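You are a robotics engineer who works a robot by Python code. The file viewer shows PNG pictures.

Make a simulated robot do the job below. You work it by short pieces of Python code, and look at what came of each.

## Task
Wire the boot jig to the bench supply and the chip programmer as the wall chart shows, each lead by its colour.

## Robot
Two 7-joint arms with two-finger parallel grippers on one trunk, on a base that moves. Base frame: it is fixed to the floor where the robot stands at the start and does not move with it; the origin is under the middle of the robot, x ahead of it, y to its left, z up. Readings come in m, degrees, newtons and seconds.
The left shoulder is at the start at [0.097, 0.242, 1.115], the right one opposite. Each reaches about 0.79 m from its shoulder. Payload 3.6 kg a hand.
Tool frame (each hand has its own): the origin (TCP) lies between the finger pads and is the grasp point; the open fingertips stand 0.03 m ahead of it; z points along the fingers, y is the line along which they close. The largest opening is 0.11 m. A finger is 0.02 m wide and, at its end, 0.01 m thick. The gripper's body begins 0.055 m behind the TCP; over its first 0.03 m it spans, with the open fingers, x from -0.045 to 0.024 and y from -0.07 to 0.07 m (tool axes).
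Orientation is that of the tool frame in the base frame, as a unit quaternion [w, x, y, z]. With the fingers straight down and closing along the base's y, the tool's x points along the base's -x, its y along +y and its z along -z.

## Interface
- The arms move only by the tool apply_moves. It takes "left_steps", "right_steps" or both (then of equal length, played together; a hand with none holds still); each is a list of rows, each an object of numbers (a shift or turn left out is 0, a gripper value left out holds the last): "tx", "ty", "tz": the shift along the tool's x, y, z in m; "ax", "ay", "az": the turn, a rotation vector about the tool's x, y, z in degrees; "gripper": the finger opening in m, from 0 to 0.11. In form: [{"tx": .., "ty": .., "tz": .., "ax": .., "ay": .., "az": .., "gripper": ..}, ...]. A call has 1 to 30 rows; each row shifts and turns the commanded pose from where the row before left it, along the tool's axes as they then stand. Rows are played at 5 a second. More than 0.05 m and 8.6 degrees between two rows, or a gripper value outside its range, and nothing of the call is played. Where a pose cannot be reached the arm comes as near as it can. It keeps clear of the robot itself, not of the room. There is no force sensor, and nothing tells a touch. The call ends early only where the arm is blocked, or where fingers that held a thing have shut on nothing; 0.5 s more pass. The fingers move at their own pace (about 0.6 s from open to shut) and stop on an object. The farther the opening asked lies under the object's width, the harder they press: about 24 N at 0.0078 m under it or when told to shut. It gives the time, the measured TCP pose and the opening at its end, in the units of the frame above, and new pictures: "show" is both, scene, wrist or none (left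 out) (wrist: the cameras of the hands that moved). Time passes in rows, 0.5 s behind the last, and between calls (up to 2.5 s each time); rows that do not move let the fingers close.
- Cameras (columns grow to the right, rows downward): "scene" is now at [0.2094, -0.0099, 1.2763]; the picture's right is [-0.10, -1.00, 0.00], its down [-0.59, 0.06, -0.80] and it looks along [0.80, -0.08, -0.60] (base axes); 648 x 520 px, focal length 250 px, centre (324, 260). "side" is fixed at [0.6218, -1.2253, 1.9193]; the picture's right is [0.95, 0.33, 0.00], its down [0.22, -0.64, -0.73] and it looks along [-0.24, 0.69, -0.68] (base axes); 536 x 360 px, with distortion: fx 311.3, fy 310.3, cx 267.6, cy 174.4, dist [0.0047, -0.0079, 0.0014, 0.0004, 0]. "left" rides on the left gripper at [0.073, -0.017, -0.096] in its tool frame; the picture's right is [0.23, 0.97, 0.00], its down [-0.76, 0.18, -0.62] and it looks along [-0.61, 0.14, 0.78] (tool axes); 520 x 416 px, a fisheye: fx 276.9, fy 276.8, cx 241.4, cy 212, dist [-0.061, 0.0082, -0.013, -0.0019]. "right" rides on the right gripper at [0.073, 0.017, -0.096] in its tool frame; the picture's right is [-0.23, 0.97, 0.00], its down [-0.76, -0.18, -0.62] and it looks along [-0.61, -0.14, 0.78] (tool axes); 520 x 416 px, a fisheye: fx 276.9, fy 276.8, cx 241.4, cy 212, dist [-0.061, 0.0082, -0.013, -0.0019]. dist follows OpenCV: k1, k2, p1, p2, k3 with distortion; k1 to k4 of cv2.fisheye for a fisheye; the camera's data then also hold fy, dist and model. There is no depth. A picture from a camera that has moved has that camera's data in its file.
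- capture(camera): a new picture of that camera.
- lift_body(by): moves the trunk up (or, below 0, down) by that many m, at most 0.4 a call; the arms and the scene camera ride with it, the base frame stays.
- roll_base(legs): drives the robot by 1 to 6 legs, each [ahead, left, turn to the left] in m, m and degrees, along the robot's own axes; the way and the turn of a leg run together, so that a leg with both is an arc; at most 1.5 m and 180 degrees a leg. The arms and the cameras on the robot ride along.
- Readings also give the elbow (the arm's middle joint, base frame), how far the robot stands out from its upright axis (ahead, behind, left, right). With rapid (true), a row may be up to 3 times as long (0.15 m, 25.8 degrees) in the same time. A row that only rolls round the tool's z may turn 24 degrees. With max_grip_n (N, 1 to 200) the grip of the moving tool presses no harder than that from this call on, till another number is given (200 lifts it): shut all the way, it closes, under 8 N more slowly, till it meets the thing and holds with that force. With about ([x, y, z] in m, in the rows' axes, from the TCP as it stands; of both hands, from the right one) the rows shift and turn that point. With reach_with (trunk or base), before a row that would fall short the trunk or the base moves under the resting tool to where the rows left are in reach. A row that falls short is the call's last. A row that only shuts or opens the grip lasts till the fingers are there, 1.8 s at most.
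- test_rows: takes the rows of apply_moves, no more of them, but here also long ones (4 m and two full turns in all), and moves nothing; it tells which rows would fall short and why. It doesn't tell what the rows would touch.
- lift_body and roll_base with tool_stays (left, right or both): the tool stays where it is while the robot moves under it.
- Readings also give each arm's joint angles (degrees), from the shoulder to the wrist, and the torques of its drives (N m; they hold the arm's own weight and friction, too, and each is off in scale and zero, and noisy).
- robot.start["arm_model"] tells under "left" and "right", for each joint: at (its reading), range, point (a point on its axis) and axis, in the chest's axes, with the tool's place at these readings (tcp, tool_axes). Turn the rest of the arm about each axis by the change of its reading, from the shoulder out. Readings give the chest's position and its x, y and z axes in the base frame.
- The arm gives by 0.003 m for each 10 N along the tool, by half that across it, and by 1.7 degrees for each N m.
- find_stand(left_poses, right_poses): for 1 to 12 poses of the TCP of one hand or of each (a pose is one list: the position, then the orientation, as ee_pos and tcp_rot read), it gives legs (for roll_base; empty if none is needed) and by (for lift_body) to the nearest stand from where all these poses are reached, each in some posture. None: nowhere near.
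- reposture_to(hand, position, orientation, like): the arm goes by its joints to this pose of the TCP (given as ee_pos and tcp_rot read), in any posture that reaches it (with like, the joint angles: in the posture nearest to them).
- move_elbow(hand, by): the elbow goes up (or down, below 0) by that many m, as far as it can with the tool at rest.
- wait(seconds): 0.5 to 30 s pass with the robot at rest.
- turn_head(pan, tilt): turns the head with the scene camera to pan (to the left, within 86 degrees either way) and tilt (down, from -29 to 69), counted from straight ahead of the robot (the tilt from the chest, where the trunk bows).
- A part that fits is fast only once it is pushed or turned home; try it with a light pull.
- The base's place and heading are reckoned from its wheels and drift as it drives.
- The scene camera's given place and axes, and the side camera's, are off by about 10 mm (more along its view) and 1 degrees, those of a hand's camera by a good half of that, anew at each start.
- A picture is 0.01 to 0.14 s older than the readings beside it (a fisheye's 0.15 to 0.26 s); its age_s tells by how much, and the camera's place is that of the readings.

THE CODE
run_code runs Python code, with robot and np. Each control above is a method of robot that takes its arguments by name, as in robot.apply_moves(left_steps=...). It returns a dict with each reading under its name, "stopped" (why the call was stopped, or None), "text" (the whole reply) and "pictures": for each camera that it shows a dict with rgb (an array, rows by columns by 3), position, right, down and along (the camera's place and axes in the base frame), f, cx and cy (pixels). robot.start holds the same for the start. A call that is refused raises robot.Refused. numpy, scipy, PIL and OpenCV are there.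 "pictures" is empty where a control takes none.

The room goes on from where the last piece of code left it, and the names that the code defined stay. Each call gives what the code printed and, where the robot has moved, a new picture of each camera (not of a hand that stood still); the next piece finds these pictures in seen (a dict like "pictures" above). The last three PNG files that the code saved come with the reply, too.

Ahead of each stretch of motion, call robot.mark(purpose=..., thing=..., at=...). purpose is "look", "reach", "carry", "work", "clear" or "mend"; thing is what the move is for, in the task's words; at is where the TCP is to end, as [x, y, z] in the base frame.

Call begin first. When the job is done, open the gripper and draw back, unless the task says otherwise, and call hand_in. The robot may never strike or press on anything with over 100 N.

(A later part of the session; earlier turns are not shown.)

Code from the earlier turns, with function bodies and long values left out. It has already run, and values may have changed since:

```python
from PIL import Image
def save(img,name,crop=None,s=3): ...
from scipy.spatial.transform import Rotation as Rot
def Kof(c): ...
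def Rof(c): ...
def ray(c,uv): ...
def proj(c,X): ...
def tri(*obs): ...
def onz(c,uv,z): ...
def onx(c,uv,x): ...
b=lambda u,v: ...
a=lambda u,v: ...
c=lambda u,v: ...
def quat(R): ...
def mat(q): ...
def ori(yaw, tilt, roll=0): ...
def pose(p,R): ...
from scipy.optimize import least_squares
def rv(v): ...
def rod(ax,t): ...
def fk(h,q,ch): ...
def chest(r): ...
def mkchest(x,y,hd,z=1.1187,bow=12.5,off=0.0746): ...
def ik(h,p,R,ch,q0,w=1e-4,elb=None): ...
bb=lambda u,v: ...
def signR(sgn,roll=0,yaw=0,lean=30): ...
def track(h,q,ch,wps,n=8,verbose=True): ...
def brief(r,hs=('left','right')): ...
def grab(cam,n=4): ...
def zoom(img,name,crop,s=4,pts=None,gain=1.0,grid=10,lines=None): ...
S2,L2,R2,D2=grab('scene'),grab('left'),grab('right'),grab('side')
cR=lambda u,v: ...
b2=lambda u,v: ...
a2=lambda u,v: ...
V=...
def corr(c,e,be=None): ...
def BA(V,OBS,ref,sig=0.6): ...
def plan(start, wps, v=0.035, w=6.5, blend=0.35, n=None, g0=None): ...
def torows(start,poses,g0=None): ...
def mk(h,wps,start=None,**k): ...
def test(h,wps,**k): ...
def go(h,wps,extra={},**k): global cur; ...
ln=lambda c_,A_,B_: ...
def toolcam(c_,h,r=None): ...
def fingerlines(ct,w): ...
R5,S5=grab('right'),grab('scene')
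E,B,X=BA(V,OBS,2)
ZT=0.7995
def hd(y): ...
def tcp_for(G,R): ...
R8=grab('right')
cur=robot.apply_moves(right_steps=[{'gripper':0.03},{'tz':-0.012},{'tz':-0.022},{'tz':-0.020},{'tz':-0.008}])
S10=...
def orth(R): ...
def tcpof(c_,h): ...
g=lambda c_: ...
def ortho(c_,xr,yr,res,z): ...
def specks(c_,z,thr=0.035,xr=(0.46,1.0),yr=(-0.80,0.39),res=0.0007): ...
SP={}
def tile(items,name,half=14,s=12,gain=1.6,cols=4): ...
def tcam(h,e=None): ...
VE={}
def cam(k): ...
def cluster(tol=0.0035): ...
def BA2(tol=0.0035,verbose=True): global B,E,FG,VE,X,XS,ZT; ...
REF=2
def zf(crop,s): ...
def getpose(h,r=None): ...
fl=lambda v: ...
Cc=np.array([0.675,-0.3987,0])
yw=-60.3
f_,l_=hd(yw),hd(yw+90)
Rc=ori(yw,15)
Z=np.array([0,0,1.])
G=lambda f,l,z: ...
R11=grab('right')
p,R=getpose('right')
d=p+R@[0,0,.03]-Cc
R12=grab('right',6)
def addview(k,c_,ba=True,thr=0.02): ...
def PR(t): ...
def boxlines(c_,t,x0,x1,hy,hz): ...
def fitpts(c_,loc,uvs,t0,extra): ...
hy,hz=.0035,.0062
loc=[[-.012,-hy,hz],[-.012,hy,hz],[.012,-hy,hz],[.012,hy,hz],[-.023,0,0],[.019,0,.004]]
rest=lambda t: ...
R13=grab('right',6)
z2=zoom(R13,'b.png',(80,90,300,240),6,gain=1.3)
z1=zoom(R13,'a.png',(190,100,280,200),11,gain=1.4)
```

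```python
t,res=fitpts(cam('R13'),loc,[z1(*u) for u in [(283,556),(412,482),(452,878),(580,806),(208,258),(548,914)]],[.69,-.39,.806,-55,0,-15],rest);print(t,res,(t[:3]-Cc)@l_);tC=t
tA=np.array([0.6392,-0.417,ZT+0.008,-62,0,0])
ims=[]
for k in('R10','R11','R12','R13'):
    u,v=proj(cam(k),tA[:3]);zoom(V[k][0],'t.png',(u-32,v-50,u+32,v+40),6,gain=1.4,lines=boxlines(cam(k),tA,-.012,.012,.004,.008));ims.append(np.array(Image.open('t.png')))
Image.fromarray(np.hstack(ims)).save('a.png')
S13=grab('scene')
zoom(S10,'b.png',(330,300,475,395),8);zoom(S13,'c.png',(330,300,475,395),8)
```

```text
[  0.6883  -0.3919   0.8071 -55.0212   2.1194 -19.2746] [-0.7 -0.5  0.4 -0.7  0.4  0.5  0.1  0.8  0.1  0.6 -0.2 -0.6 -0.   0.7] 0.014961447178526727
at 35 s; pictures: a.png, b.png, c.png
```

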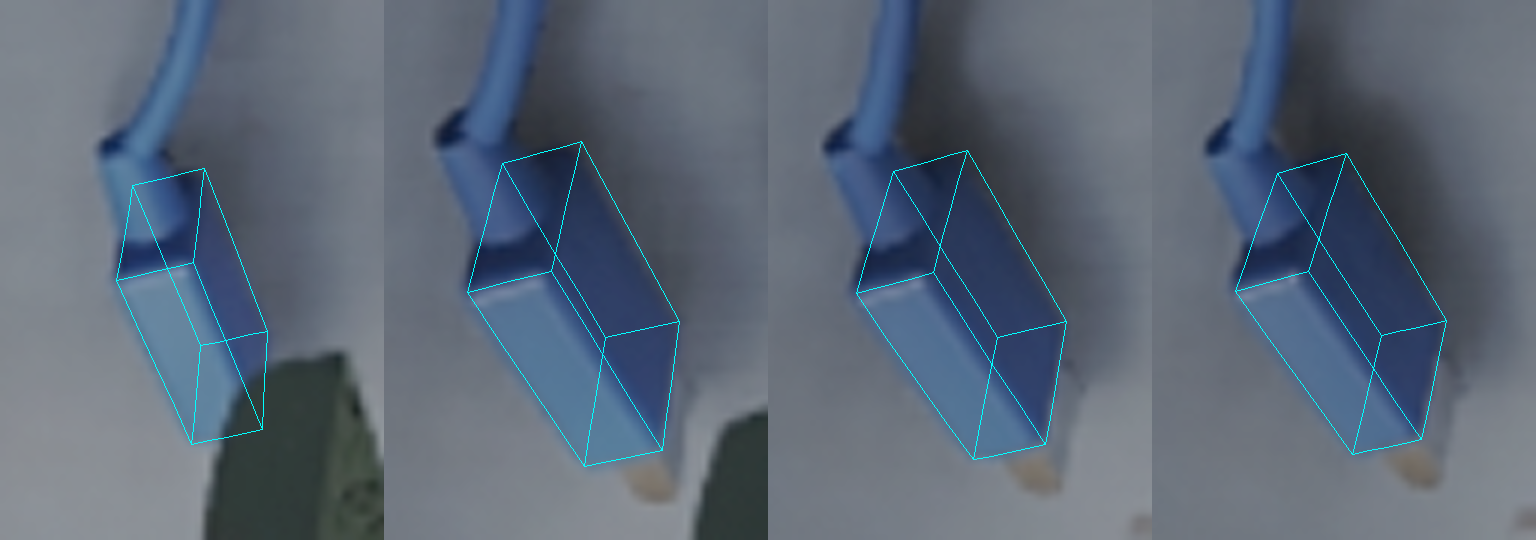

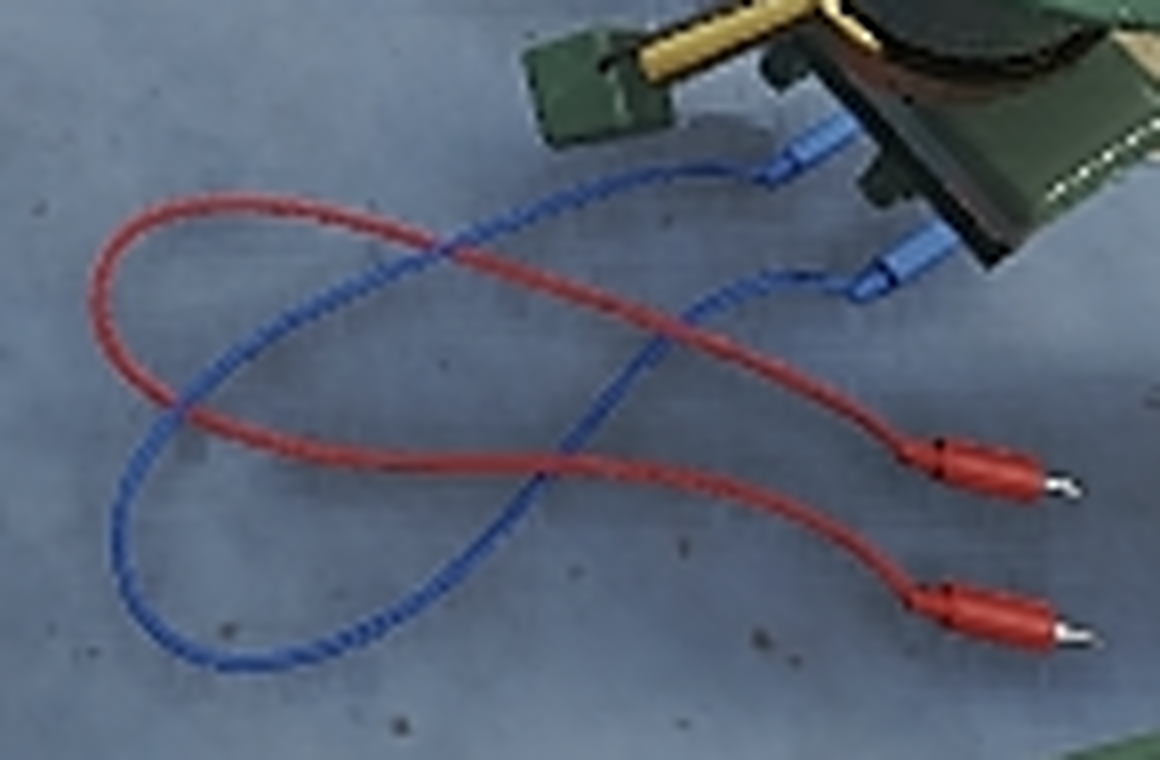

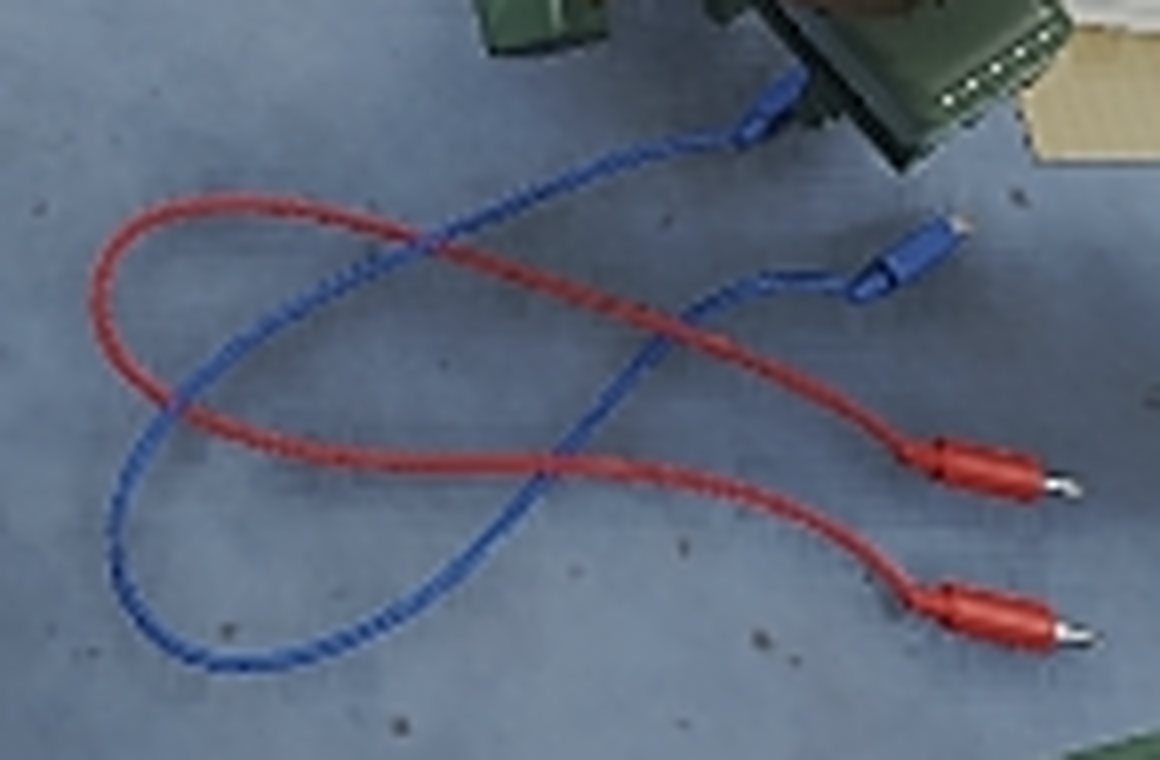

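```python
def mk2(wl,wr,**k):
    n=max(len(mk('left',wl,**k)),len(mk('right',wr,**k)));k=dict(k);k['n']=n
    return dict(left_steps=mk('left',wl,**k),right_steps=mk('right',wr,**k))
def ho(Pp,psi,rho,tl=25,xr=0.015,xl=-0.008):
    Rr=ori(psi,0,rho);Rl=ori(psi,tl,rho-90);Fr=PR([0,0,0,psi,0,rho]);Fl=PR([0,0,0,psi,0,rho-90])
    return (tcp_for(Pp+Fl@[xl,0,-0.006],Rl),Rl),(tcp_for(Pp+Fr@[xr,0,-0.004],Rr),Rr)
Pp=np.array([0.74,-0.07,0.90])
pr,Rr0=getpose('right');pl,Rl0=getpose('left')
for rho,xl in ((60,-0.008),(60,0.012),(75,-0.008),(90,-0.008)):
    l,r_=ho(Pp,0,rho,xl=xl)
    rows=mk2([(l[0]-0.08*l[1][:,2],l[1],0.025),(l[0],l[1],0.013)],[(pr+[0,0,0.08],Rr0,0.007),(r_[0],r_[1])],v=0.045,w=8)
    print(rho,xl,len(rows['left_steps']),robot.test_rows(**rows)['text'])
    track('left',np.array(cur['left_joint angles']),chest(cur),[('ho',*l),('data',tcp_for([0.85,-0.011,0.834],ori(0,25)),ori(0,25)),('phone',tcp_for([0.85,-0.176,0.834],ori(0,25)),ori(0,25))])
    track('right',np.array(cur['right_joint angles']),chest(cur),[('ho',*r_)])
```

```text
60 -0.008 15 every row is in reach
ho [  76.   30. -104.  111.   53.  -49.  107.] err 0.0000 elbow [0.54 0.28 1.16] reach 0.390
data [  81.    9. -113.   74.   72.  -60.   88.] err 0.0000 elbow [0.59 0.19 1.17] reach 0.515
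phone [  75.  -19. -110.   48.   77.  -66.   88.] err 0.0000 elbow [0.59 0.03 1.15] reach 0.573
ho [  87.   34. -127.   98. -130.  -13.  -63.] err 0.0001 elbow [ 0.71 -0.47  1.2 ] reach 0.439
60 0.012 15 every row is in reach
ho [  77.   28. -104.  106.   57.  -47.  103.] err 0.0000 elbow [0.54 0.28 1.16] reach 0.407
data [  81.    9. -113.   74.   72.  -60.   88.] err 0.0000 elbow [0.59 0.19 1.17] reach 0.515
phone [  75.  -19. -110.   48.   77.  -66.   88.] err 0.0000 elbow [0.59 0.03 1.15] reach 0.573
ho [  87.   34. -127.   98. -130.  -13.  -63.] err 0.0001 elbow [ 0.71 -0.47  1.2 ] reach 0.439
75 -0.008 17 every row is in reach
ho [  86.   20. -112.  110.   61.  -65.  117.] err 0.0000 elbow [0.58 0.24 1.19] reach 0.392
data [  83.    8. -115.   74.   73.  -58.   88.] err 0.0000 elbow [0.6  0.18 1.18] reach 0.515
phone [  76.  -19. -113.   48.   79.  -65.   89.] err 0.0000 elbow [0.59 0.03 1.15] reach 0.573
ho [  67.   39. -107.   90. -151.  -26.  -49.] err 0.0000 elbow [ 0.67 -0.5   1.12] reach 0.466
90 -0.008 18 every row is in reach
ho [  93.    8. -119.  106.   73.  -77.  123.] err 0.0000 elbow [0.61 0.18 1.23] reach 0.407
data [  85.    8. -118.   74.   74.  -56.   89.] err 0.0000 elbow [0.6  0.18 1.18] reach 0.515
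phone [  77.  -19. -115.   48.   81.  -63.   89.] err 0.0000 elbow [0.59 0.03 1.16] reach 0.573
ho [  49.   36.  -89.   78. -155.  -46.  -43.] err 0.0002 elbow [ 0.63 -0.49  1.06] reach 0.502
at 35 s; pictures: scene, side
```

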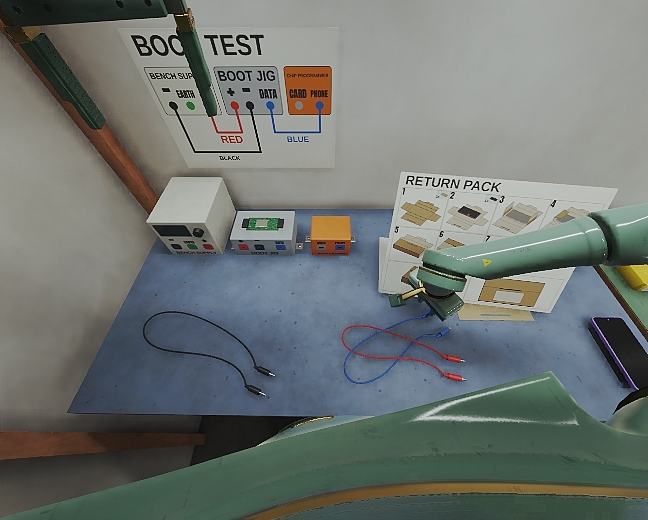

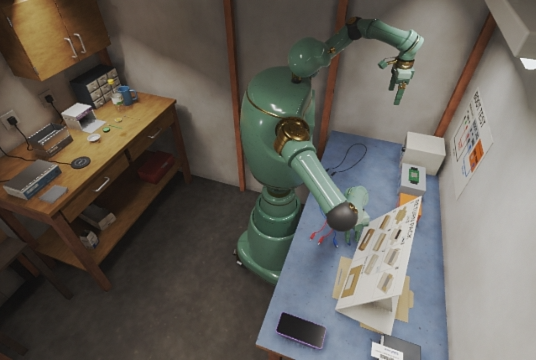

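```python
ct=tcam('right')
for uv in [(65,293),(458,231)]: print(onz(ct,uv,-0.055),onx(ct,uv,0.024))
p,R=tcpof(R13,'right');addview('S13',S13)
def tl(c_,p,R,x0,x1,hy,z0,z1):
    P_=np.array([[x,y,z] for x in(x0,x1) for y in(-hy,hy) for z in(z0,z1)])@R.T+p
    return [proj(c_,np.linspace(P_[i],P_[j],5)) for i in range(8) for j in range(i) if bin(i^j).count('1')==1]
zoom(S13,'a.png',(370,240,500,340),9,gain=1.4,lines=tl(cam('S13'),p,R,-.045,.024,.07,-.055,-.085))
p0,Q0=tcpof(R2,'right');zoom(S2,'b.png',(460,0,648,260),4,gain=1.4,lines=tl(corr(S2,E['scene']),p0,Q0,-.045,.024,.07,-.055,-.085))
L13=grab('left');D13=grab('side',6)
pl,Ql=tcpof(L13,'left');zoom(D13,'c.png',(370,30,440,115),11,gain=1.4,lines=tl(cam('D'),pl,Ql,-.045,.024,.07,-.055,-.085))
ps,Qs=tcpof(R8,'right');SIGN_PARK=(ps,Qs);SIGN_GRIP=tcpof(R5,'right')
def signclear(p,R): return min((ps-(p+R@[x,y,z]))@Qs[:,1]-0.0015 for x in(-.045,.024) for y in(-.07,.07) for z in(-.055,-.085))
print('now',signclear(p,R))
for tilt,roll in((0,0),(0,6),(3,6),(0,8),(3,8)):
    Rk=ori(-56,tilt,roll);print(tilt,roll,signclear(tcp_for([0.695,-0.405,0.8035],Rk),Rk))
```

```text
[ 0.021  -0.0568 -0.055 ] [ 0.024  -0.0526 -0.0574]
[ 0.0204  0.0569 -0.055 ] [ 0.024   0.0534 -0.0578]
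S13 170 VE [ 0.03 -0.   -0.07] [0.002 0.004 0.004] ZT 0.7997
now 0.015999185141874588
0 0 -0.002765860247762049
0 6 0.006657961972926141
3 6 0.010521070735035274
0 8 0.009787678203728646
3 8 0.013696112785501277
at 35 s; pictures: a.png, b.png, c.png
```

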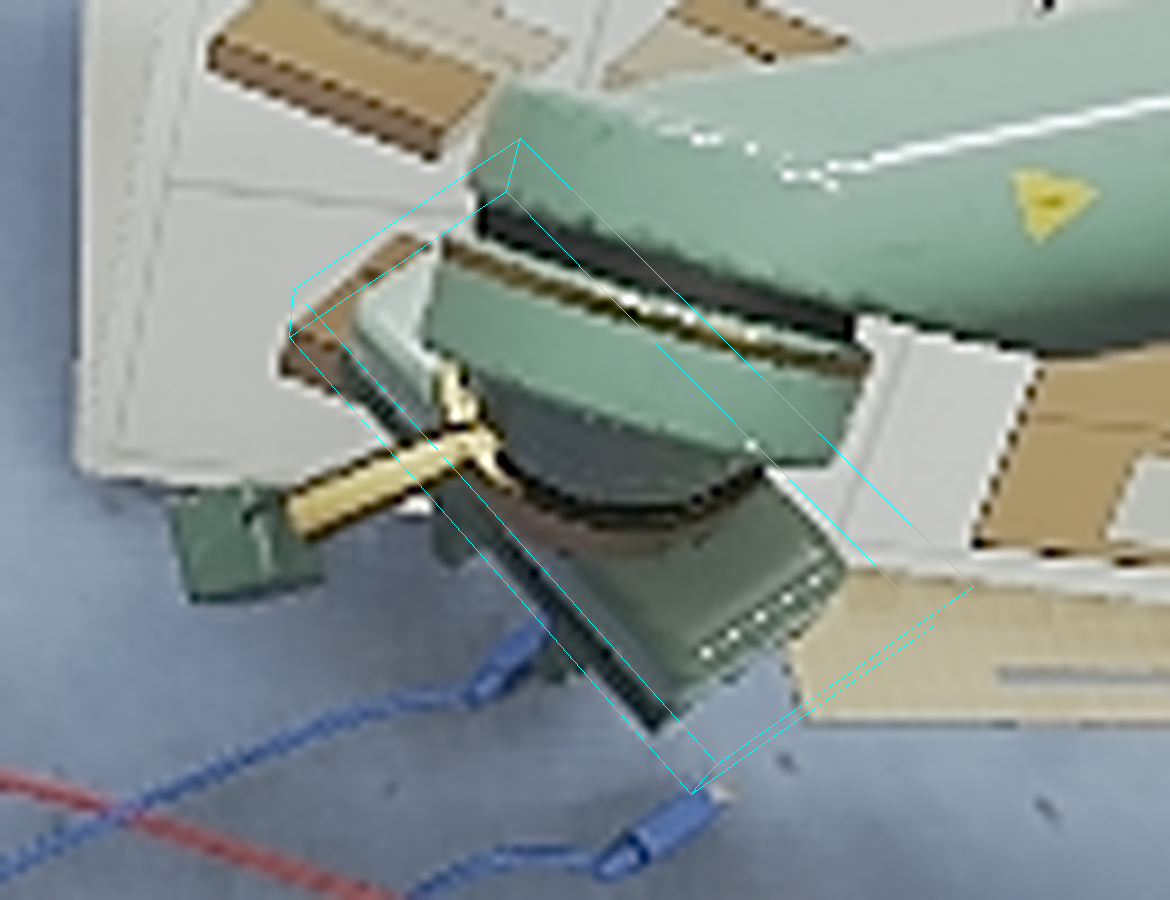

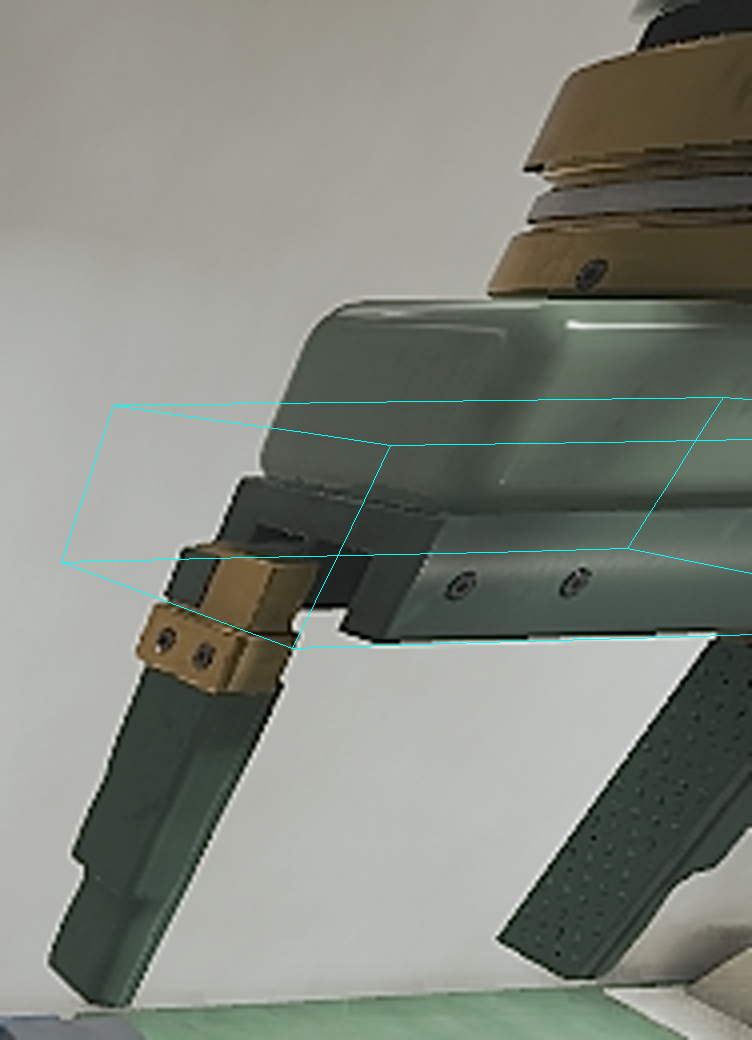

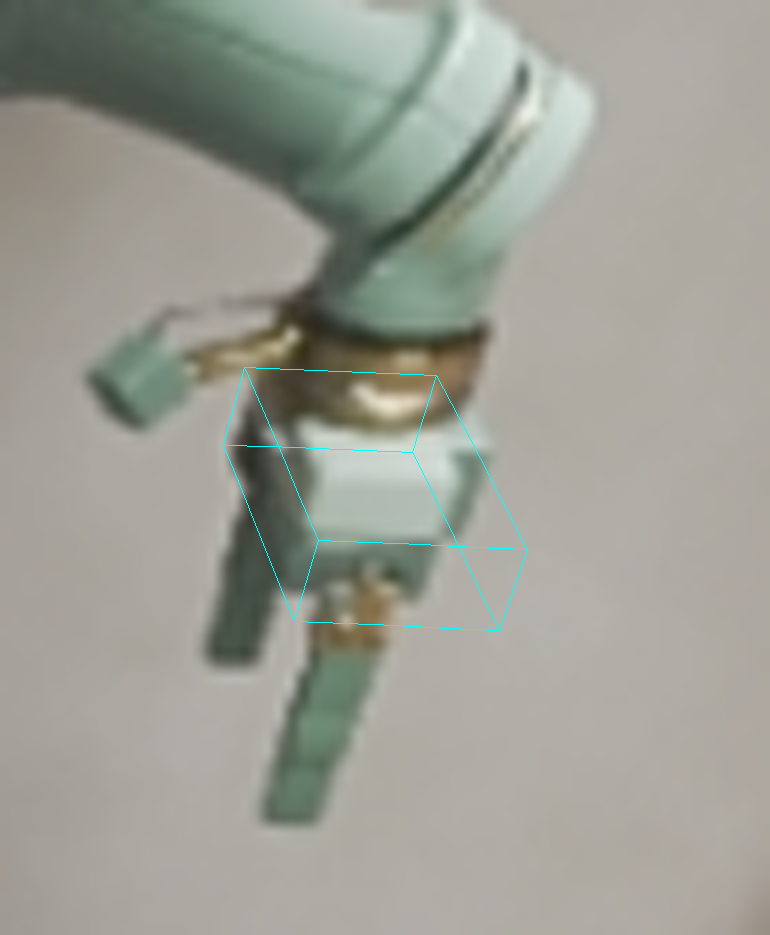

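```python
Cc=np.array([0.6865,-0.393,0]);yw=-56;f_,l_=hd(yw),hd(yw+90);Rc=ori(yw,0)
robot.mark(purpose='reach',thing='blue lead, small plug',at=fl(G(0.015,0,0.002)))
go('right',[(G(0.015,0,0.007),Rc)],w=5)
R14=grab('right',6);addview('R14',R14)
z1=zoom(R14,'a.png',(190,70,300,190),10,gain=1.4)
```

```text
t 36.2 stopped None base [0.3054, -0.1533, 13.0] chest [0.34, -0.1436, 1.2575] out [0.509, 0.315, 0.412, 0.593]
  right [0.6961, -0.4046, 0.8353] [0.002, 0.471, 0.882, 0.0] w 0.0297 q [72.3, 68.3, -110.9, 116.7, -139.3, 68.0, -70.7] tq [9.89, 2.04, 3.52, 1.69, 0.12, -0.03, -0.08] elb [0.5968, -0.6213, 1.1946]
  rows 6 err mm [-0.3 -1.3 -2.2] deg [-0.04 -0.26 -0.05]
R14 16 VE [ 0.44  0.2  -1.07] [-0.024 -0.047  0.033] ZT 0.7994
at 36 s; pictures: scene, right, side, a.png
```

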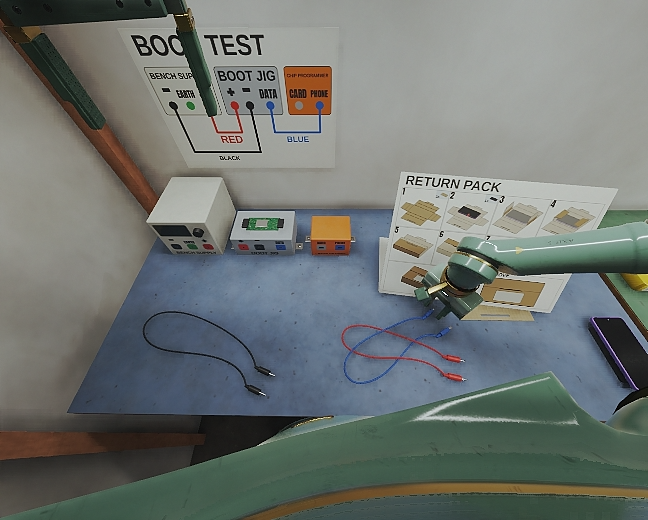

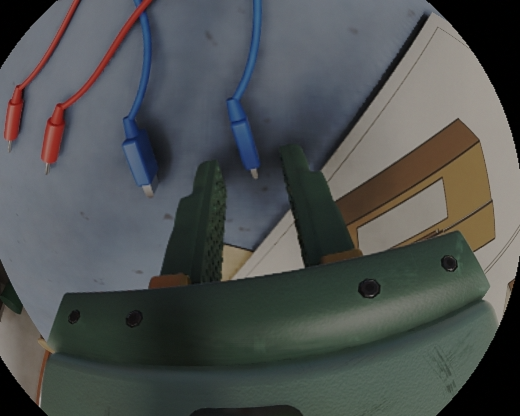

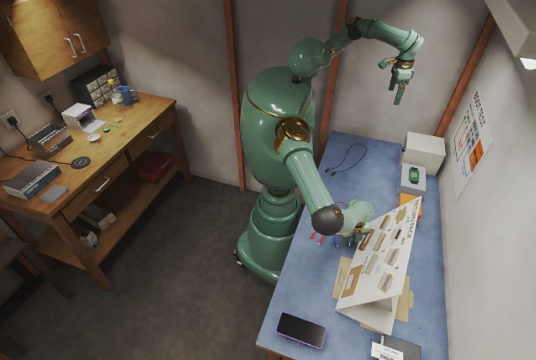

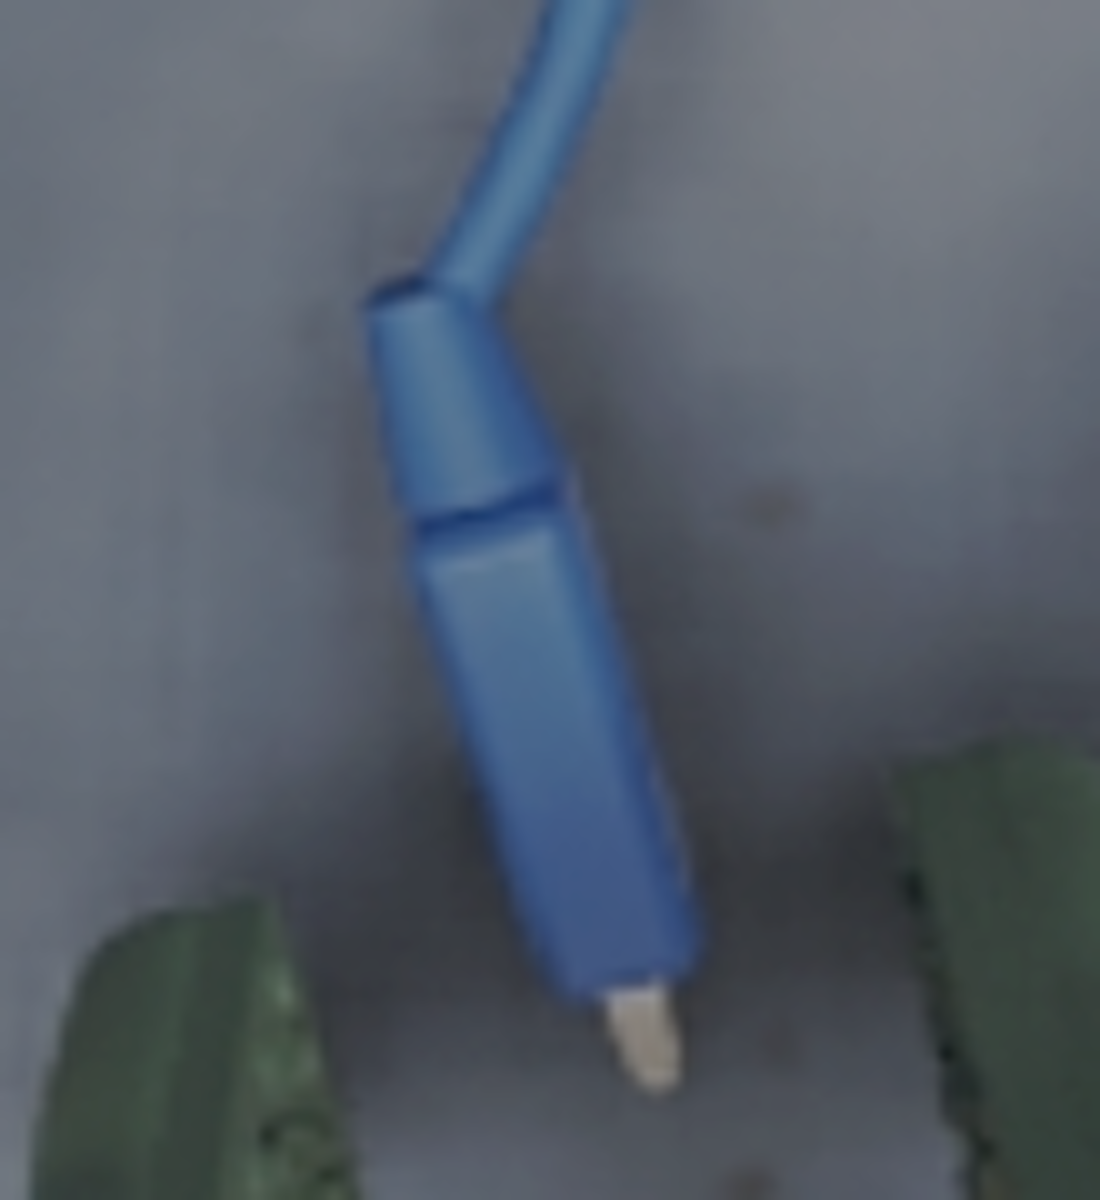

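```python
import inspect,types
# loosen the per-view prior: the pose data carry about 0.8 mm of noise
def patch(code):
    return code.replace(co_consts=tuple(patch(c_) if isinstance(c_,types.CodeType) else (0.0008 if (isinstance(c_,float) and c_==0.0004) else c_) for c_ in code.co_consts))
BA2.__code__=patch(BA2.__code__)
BA2(0.0025)
def tcpv(k):
    c_=cam(k);ct=tcam(V[k][1]);R=orth(Rof(c_))@Rof(ct).T;return c_['position']-R@ct['position'],R
for k,rd in (('R10',[0.6642,-0.3849,0.8705]),('R11',[0.683,-0.3901,0.8381]),('R12',[0.691,-0.3855,0.8434]),('R13',[0.699,-0.3827,0.8439]),('R14',[0.6961,-0.4046,0.8353])):
    print(k,tcpv(k)[0],tcpof(V[k][0],'right')[0],rd,np.round(np.degrees(VE[k][3:]),3))
t,res=fitpts(cam('R14'),loc,[z1(*u) for u in [(412,556),(568,510),(555,1005),(692,968),(430,290),(662,1094)]],[.686,-.393,.806,-55,0,0],rest);print(t,res);tC=t
p,R=tcpv('R14');print(R.T@(t[:3]-p))
zoom(R14,'a.png',(100,70,300,210),7,gain=1.4,lines=boxlines(cam('R14'),t,-.012,.012,hy,hz)+boxlines(cam('R14'),t,.012,.0188,.00125,.0042)+boxlines(cam('R14'),tA,-.012,.012,.004,.008)+boxlines(cam('R14'),tA,.012,.024,.00225,.006))
```

```text
rms 0.36580740610530094 ZT 0.7993926002399281 0.0006714845281882175 FG [0.0096 0.0009 0.0293] {'S0': (60, 0.38), 'R0': (21, 0.47), 'L0': (18, 0.31), 'D': (24, 0.47), 'S2': (72, 0.35), 'R2': (33, 0.42), 'L2': (25, 0.31), 'S3': (67, 0.31), 'L3': (24, 0.43), 'R3': (42, 0.4), 'S7': (64, 0.21), 'L7': (37, 0.27), 'R4': (21, 0.42), 'R5': (4, 0.32), 'R7': (14, 0.31), 'R9': (18, 0.39), 'R10': (15, 0.24), 'R11': (8, 0.51), 'R12': (11, 0.55), 'R13': (10, 0.52), 'S13': (36, 0.16), 'R14': (12, 0.58)}
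scene [-1.8732  0.774  -3.0172] [ 0.0424 -0.5481 -0.1545] sd [0.9121 0.9981 0.9022] [0.0736 0.08   0.0668]
side [ 1.5075 -2.5686  9.5994] [-0.6061 -0.2585 -0.0547] sd [4.815  4.8828 4.5335] [0.1949 0.2018 0.1907]
left [ 3.1737  0.0347 -2.0222] [-0.3476  0.9641  0.3616] sd [1.1083 1.3064 1.038 ] [0.1229 0.0985 0.084 ]
right [-5.2465  2.2462  5.633 ] [-0.1464  0.0916  0.2879] sd [0.1832 0.4234 0.5691] [0.0482 0.0662 0.0633]
R10 [ 0.6638 -0.3858  0.8696] [ 0.6642 -0.3859  0.8706] [0.6642, -0.3849, 0.8705] [-0.008  0.004 -0.026]
R11 [ 0.6822 -0.3917  0.837 ] [ 0.6825 -0.3918  0.8374] [0.683, -0.3901, 0.8381] [ 0.006 -0.026  0.022]
R12 [ 0.6899 -0.3864  0.8422] [ 0.6898 -0.3863  0.8419] [0.691, -0.3855, 0.8434] [0.014 0.017 0.006]
R13 [ 0.6973 -0.3828  0.8447] [ 0.6972 -0.3823  0.8446] [0.699, -0.3827, 0.8439] [0.021 0.034 0.001]
R14 [ 0.6947 -0.406   0.8358] [ 0.6946 -0.4067  0.8345] [0.6961, -0.4046, 0.8353] [-0.023 -0.064  0.034]
[  0.6867  -0.393    0.806  -54.0122  -2.0464  -0.0943] [ 0.3  0.  -0.1  0.7  0.   0.1  0.4  0.5 -0.4 -0.8 -0.3 -0.6 -0.  -0.7]
[0.0153 0.0005 0.0297]
at 36 s; pictures: a.png
```

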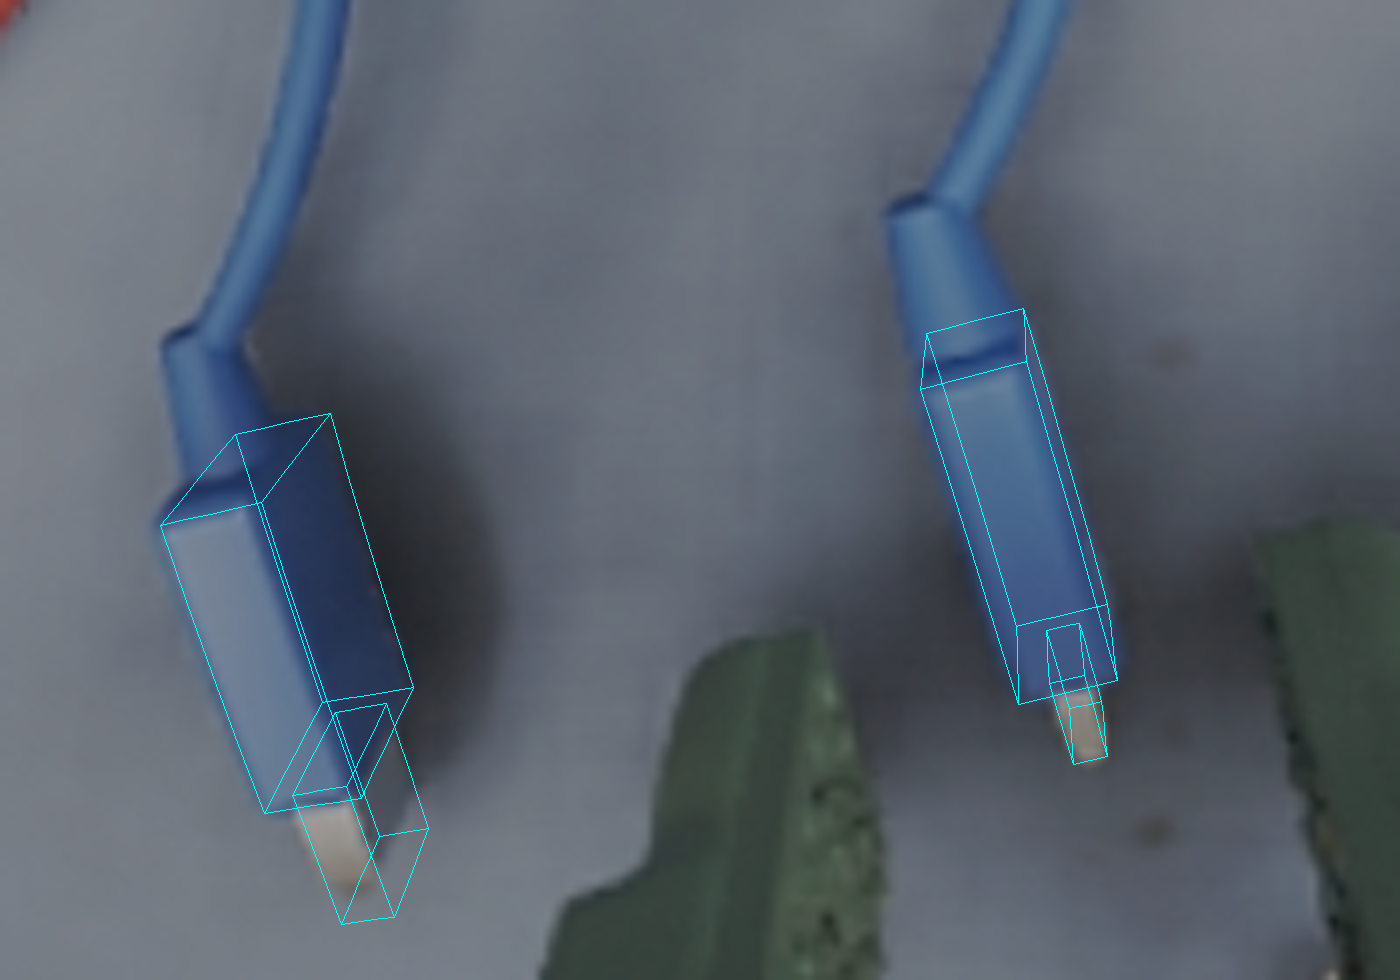

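```python
POSE={'right':tcpv('R14'),'left':tcpv('L7')}
def getpose(h,r=None):
    if r is not None: return np.array(r[h+'_ee_pos']),mat(r[h+'_tcp_rot'])
    return POSE[h][0].copy(),POSE[h][1].copy()
def play(rows,ends,**extra):
    global cur
    cur=robot.apply_moves(**rows,**extra);brief(cur,tuple(ends))
    for h,(p,R) in ends.items():
        pm,Rm=getpose(h,cur);print('  ',h,len(rows[h+'_steps']),'rows; err mm',np.round((pm-p)*1000,1),'deg',np.round(np.degrees(Rot.from_matrix(Rm@R.T).as_rotvec()),2))
        POSE[h]=(np.array(p,float),R) if cur['stopped'] is None else (pm,Rm)
    if cur['stopped']: print(cur['text']);raise RuntimeError('stopped')
def go(h,wps,pre=[],post=[],extra={},**k):
    play({h+'_steps':pre+mk(h,wps,**k)+post},{h:wps[-1][:2]},**extra)
def go2(wl,wr,**k): play(mk2(wl,wr,**k),{'left':wl[-1][:2],'right':wr[-1][:2]})
NV=[15]
def look(h,n=6,sync=True):
    k={'right':'R','left':'L','scene':'S'}[h]+str(NV[0]);NV[0]+=1;addview(k,grab(h,n))
    if h!='scene':
        p,R=tcpv(k);print('  seen-cmd mm',np.round((p-POSE[h][0])*1000,2),'deg',np.round(np.degrees(Rot.from_matrix(R@POSE[h][1].T).as_rotvec()),2))
        if sync: POSE[h]=(p,R)
    return k
img=lambda k:V[k][0]
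Cc=np.array([tC[0],tC[1],0]);yw=-54.5;f_,l_=hd(yw),hd(yw+90);Rc=ori(yw,0)
robot.mark(purpose='reach',thing='blue lead, small plug',at=fl(G(0.0148,0,0.0028)))
go('right',[(G(0.0148,0,0.0028),Rc)],n=2,post=[{'gripper':0.0}])
kr=look('right')
z1=zoom(img(kr),'a.png',(190,70,300,190),10,gain=1.4)
```

```text
t 37.5 stopped None base [0.3054, -0.1534, 13.0] chest [0.3398, -0.1436, 1.2575] out [0.508, 0.315, 0.412, 0.592]
  right [0.6962, -0.405, 0.8323] [0.001, 0.459, 0.888, -0.001] w 0.0069 q [72.0, 67.9, -111.2, 116.0, -139.2, 67.4, -72.0] tq [10.24, 2.19, 3.24, 1.68, 0.04, -0.06, -0.08] elb [0.6016, -0.6215, 1.1908]
   right 3 rows; err mm [0.9 0.1 0.1] deg [-0.15 -0.05 -0.17]
R15 14 VE [-1.06  0.31 -0.94] [-0.004 -0.026  0.009] ZT 0.7993
  seen-cmd mm [-0.13 -0.83 -1.29] deg [-0.05 -0.06 -0.12]
at 38 s; pictures: scene, right, side, a.png
```

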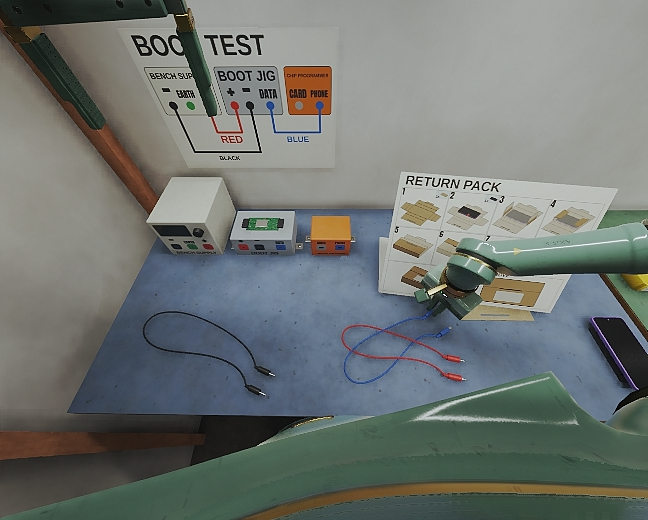

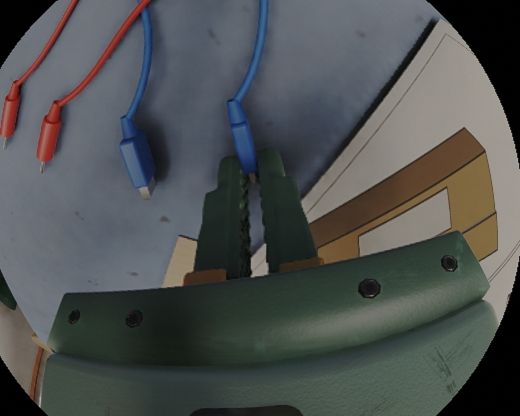

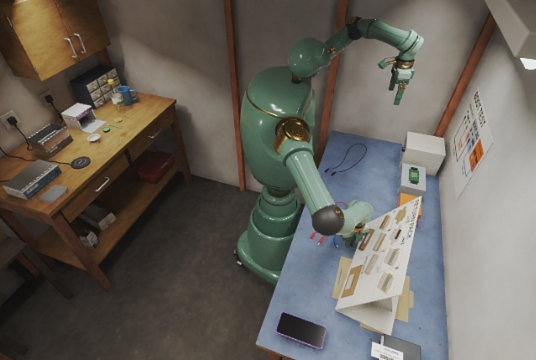

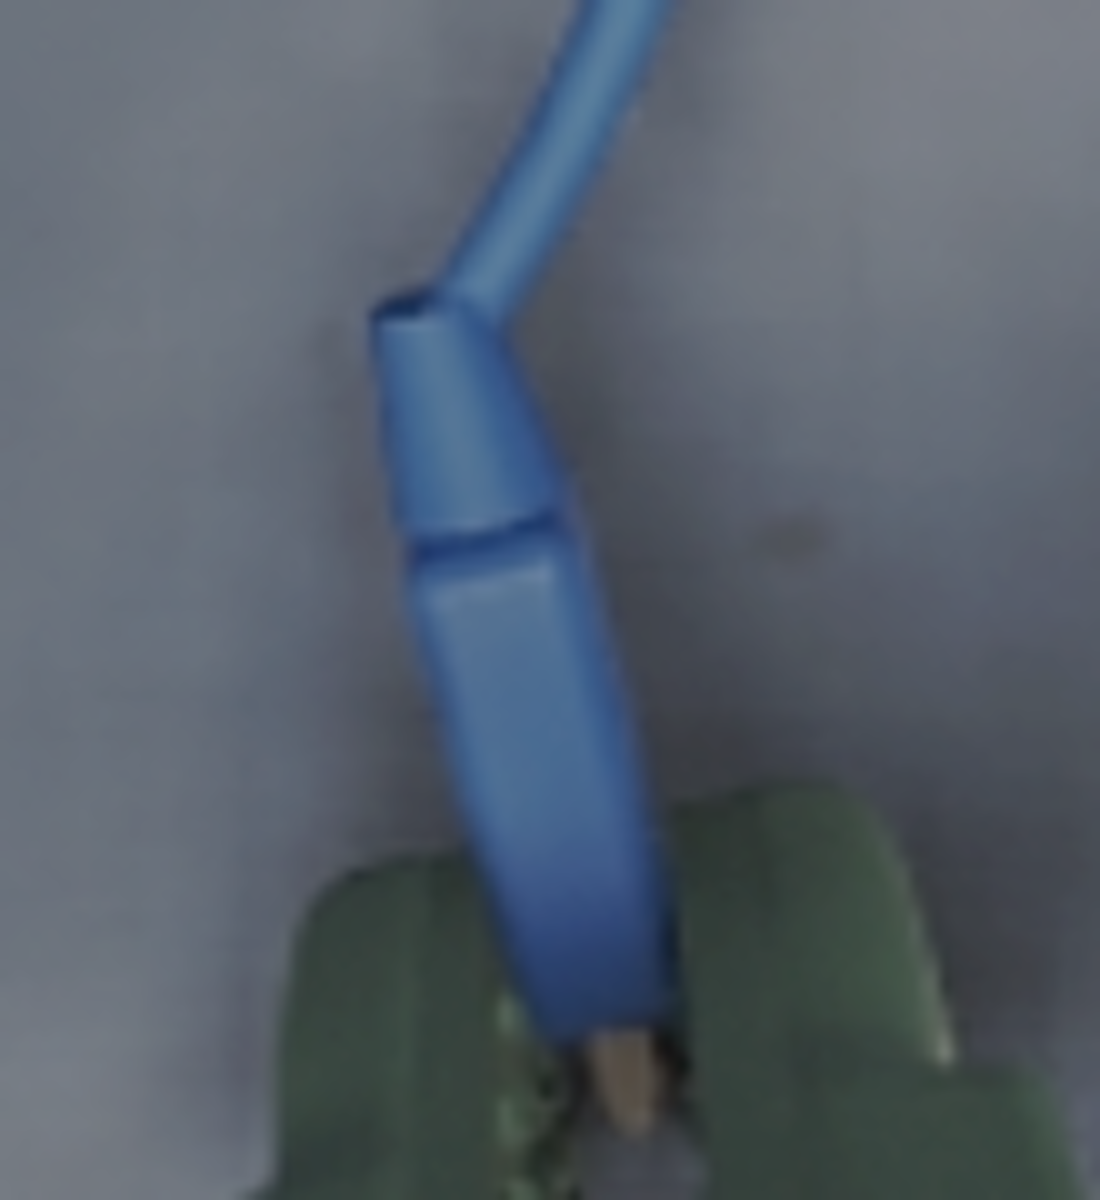

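```python
t,res=fitpts(cam(kr),loc,[z1(*u) for u in [(408,580),(568,541),(538,1046),(675,1014),(436,302),(640,1138)]],[.686,-.393,.806,-55,0,0],rest);print(t,res)
p,R=POSE['right'];inR=(R.T@(t[:3]-p),R.T@PR(t));print(inR)
Pp=np.array([0.755,-0.065,0.91])
l,r_=ho(Pp,0,60,tl=22)
wr=[(p+[-0.008,0.008,0.06],R),(tcp_for([0.70,-0.25,0.905],ori(-30,0,18)),ori(-30,0,18)),r_]
wl=[(l[0]-0.12*l[1][:,2],l[1],0.027),(l[0]-0.04*l[1][:,2],l[1])]
rows=mk2(wl,wr,blend=0.5);t_=robot.test_rows(**rows)['text'];print(t_)
robot.mark(purpose='carry',thing='blue lead, small plug (passed to the left hand to turn it flat)',at=fl(r_[0]))
if 'every row' in t_:
    go2(wl,wr,blend=0.5)
    kr=look('right');kl=look('left')
    z1=zoom(img(kr),'a.png',(130,0,400,270),5,gain=1.3)
    z2=zoom(img(kl),'b.png',(60,0,400,300),4)
```

```text
[  0.6861  -0.393    0.8059 -54.8074  -1.5394   0.1323] [ 0.2  0.1  0.1  0.5 -0.3  0.1  0.7  0.5 -0.3 -0.7 -0.3 -0.5 -0.  -0.5]
(array([0.0158, 0.0001, 0.025 ]), array([[-0.9997, -0.0032,  0.0256],
       [-0.0032,  1.    , -0.0019],
       [-0.0256, -0.002 , -0.9997]]))
every row is in reach
t 41.4 stopped None base [0.3054, -0.1534, 13.0] chest [0.3399, -0.1433, 1.2576] out [0.5, 0.315, 0.462, 0.486]
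  left [0.7199, -0.0372, 0.9625] [0.185, -0.048, 0.948, -0.255] w 0.0268 q [83.4, 34.6, -103.8, 114.9, 67.4, -49.3, 99.2] tq [12.42, 0.29, 6.3, 1.49, -0.26, 0.51, 0.08] elb [0.5327, 0.3048, 1.1931]
  right [0.771, -0.0867, 0.9239] [-0.002, 0.002, 0.867, 0.499] w 0.007 q [64.1, 40.1, -91.2, 95.7, -73.2, 22.9, -152.0] tq [16.76, 1.47, 4.62, 2.68, 0.32, -0.3, 0.0] elb [0.6664, -0.5005, 1.1216]
   left 17 rows; err mm [-0.9 -1.7  1.5] deg [-0.07 -0.12 -0.15]
   right 17 rows; err mm [1.  0.8 0.9] deg [-0.16  0.31 -0.08]
R16 27 VE [-0.05  0.13 -0.14] [-0.007  0.025  0.02 ] ZT 0.7993
  seen-cmd mm [0.59 0.37 1.24] deg [-0.22  0.27  0.09]
L17 29 VE [ 0.29 -0.25  1.54] [-0.003  0.005 -0.   ] ZT 0.7993
  seen-cmd mm [-0.3  -1.07  0.67] deg [-0.13 -0.12 -0.07]
at 42 s; pictures: scene, right, left, side, a.png, b.png
```

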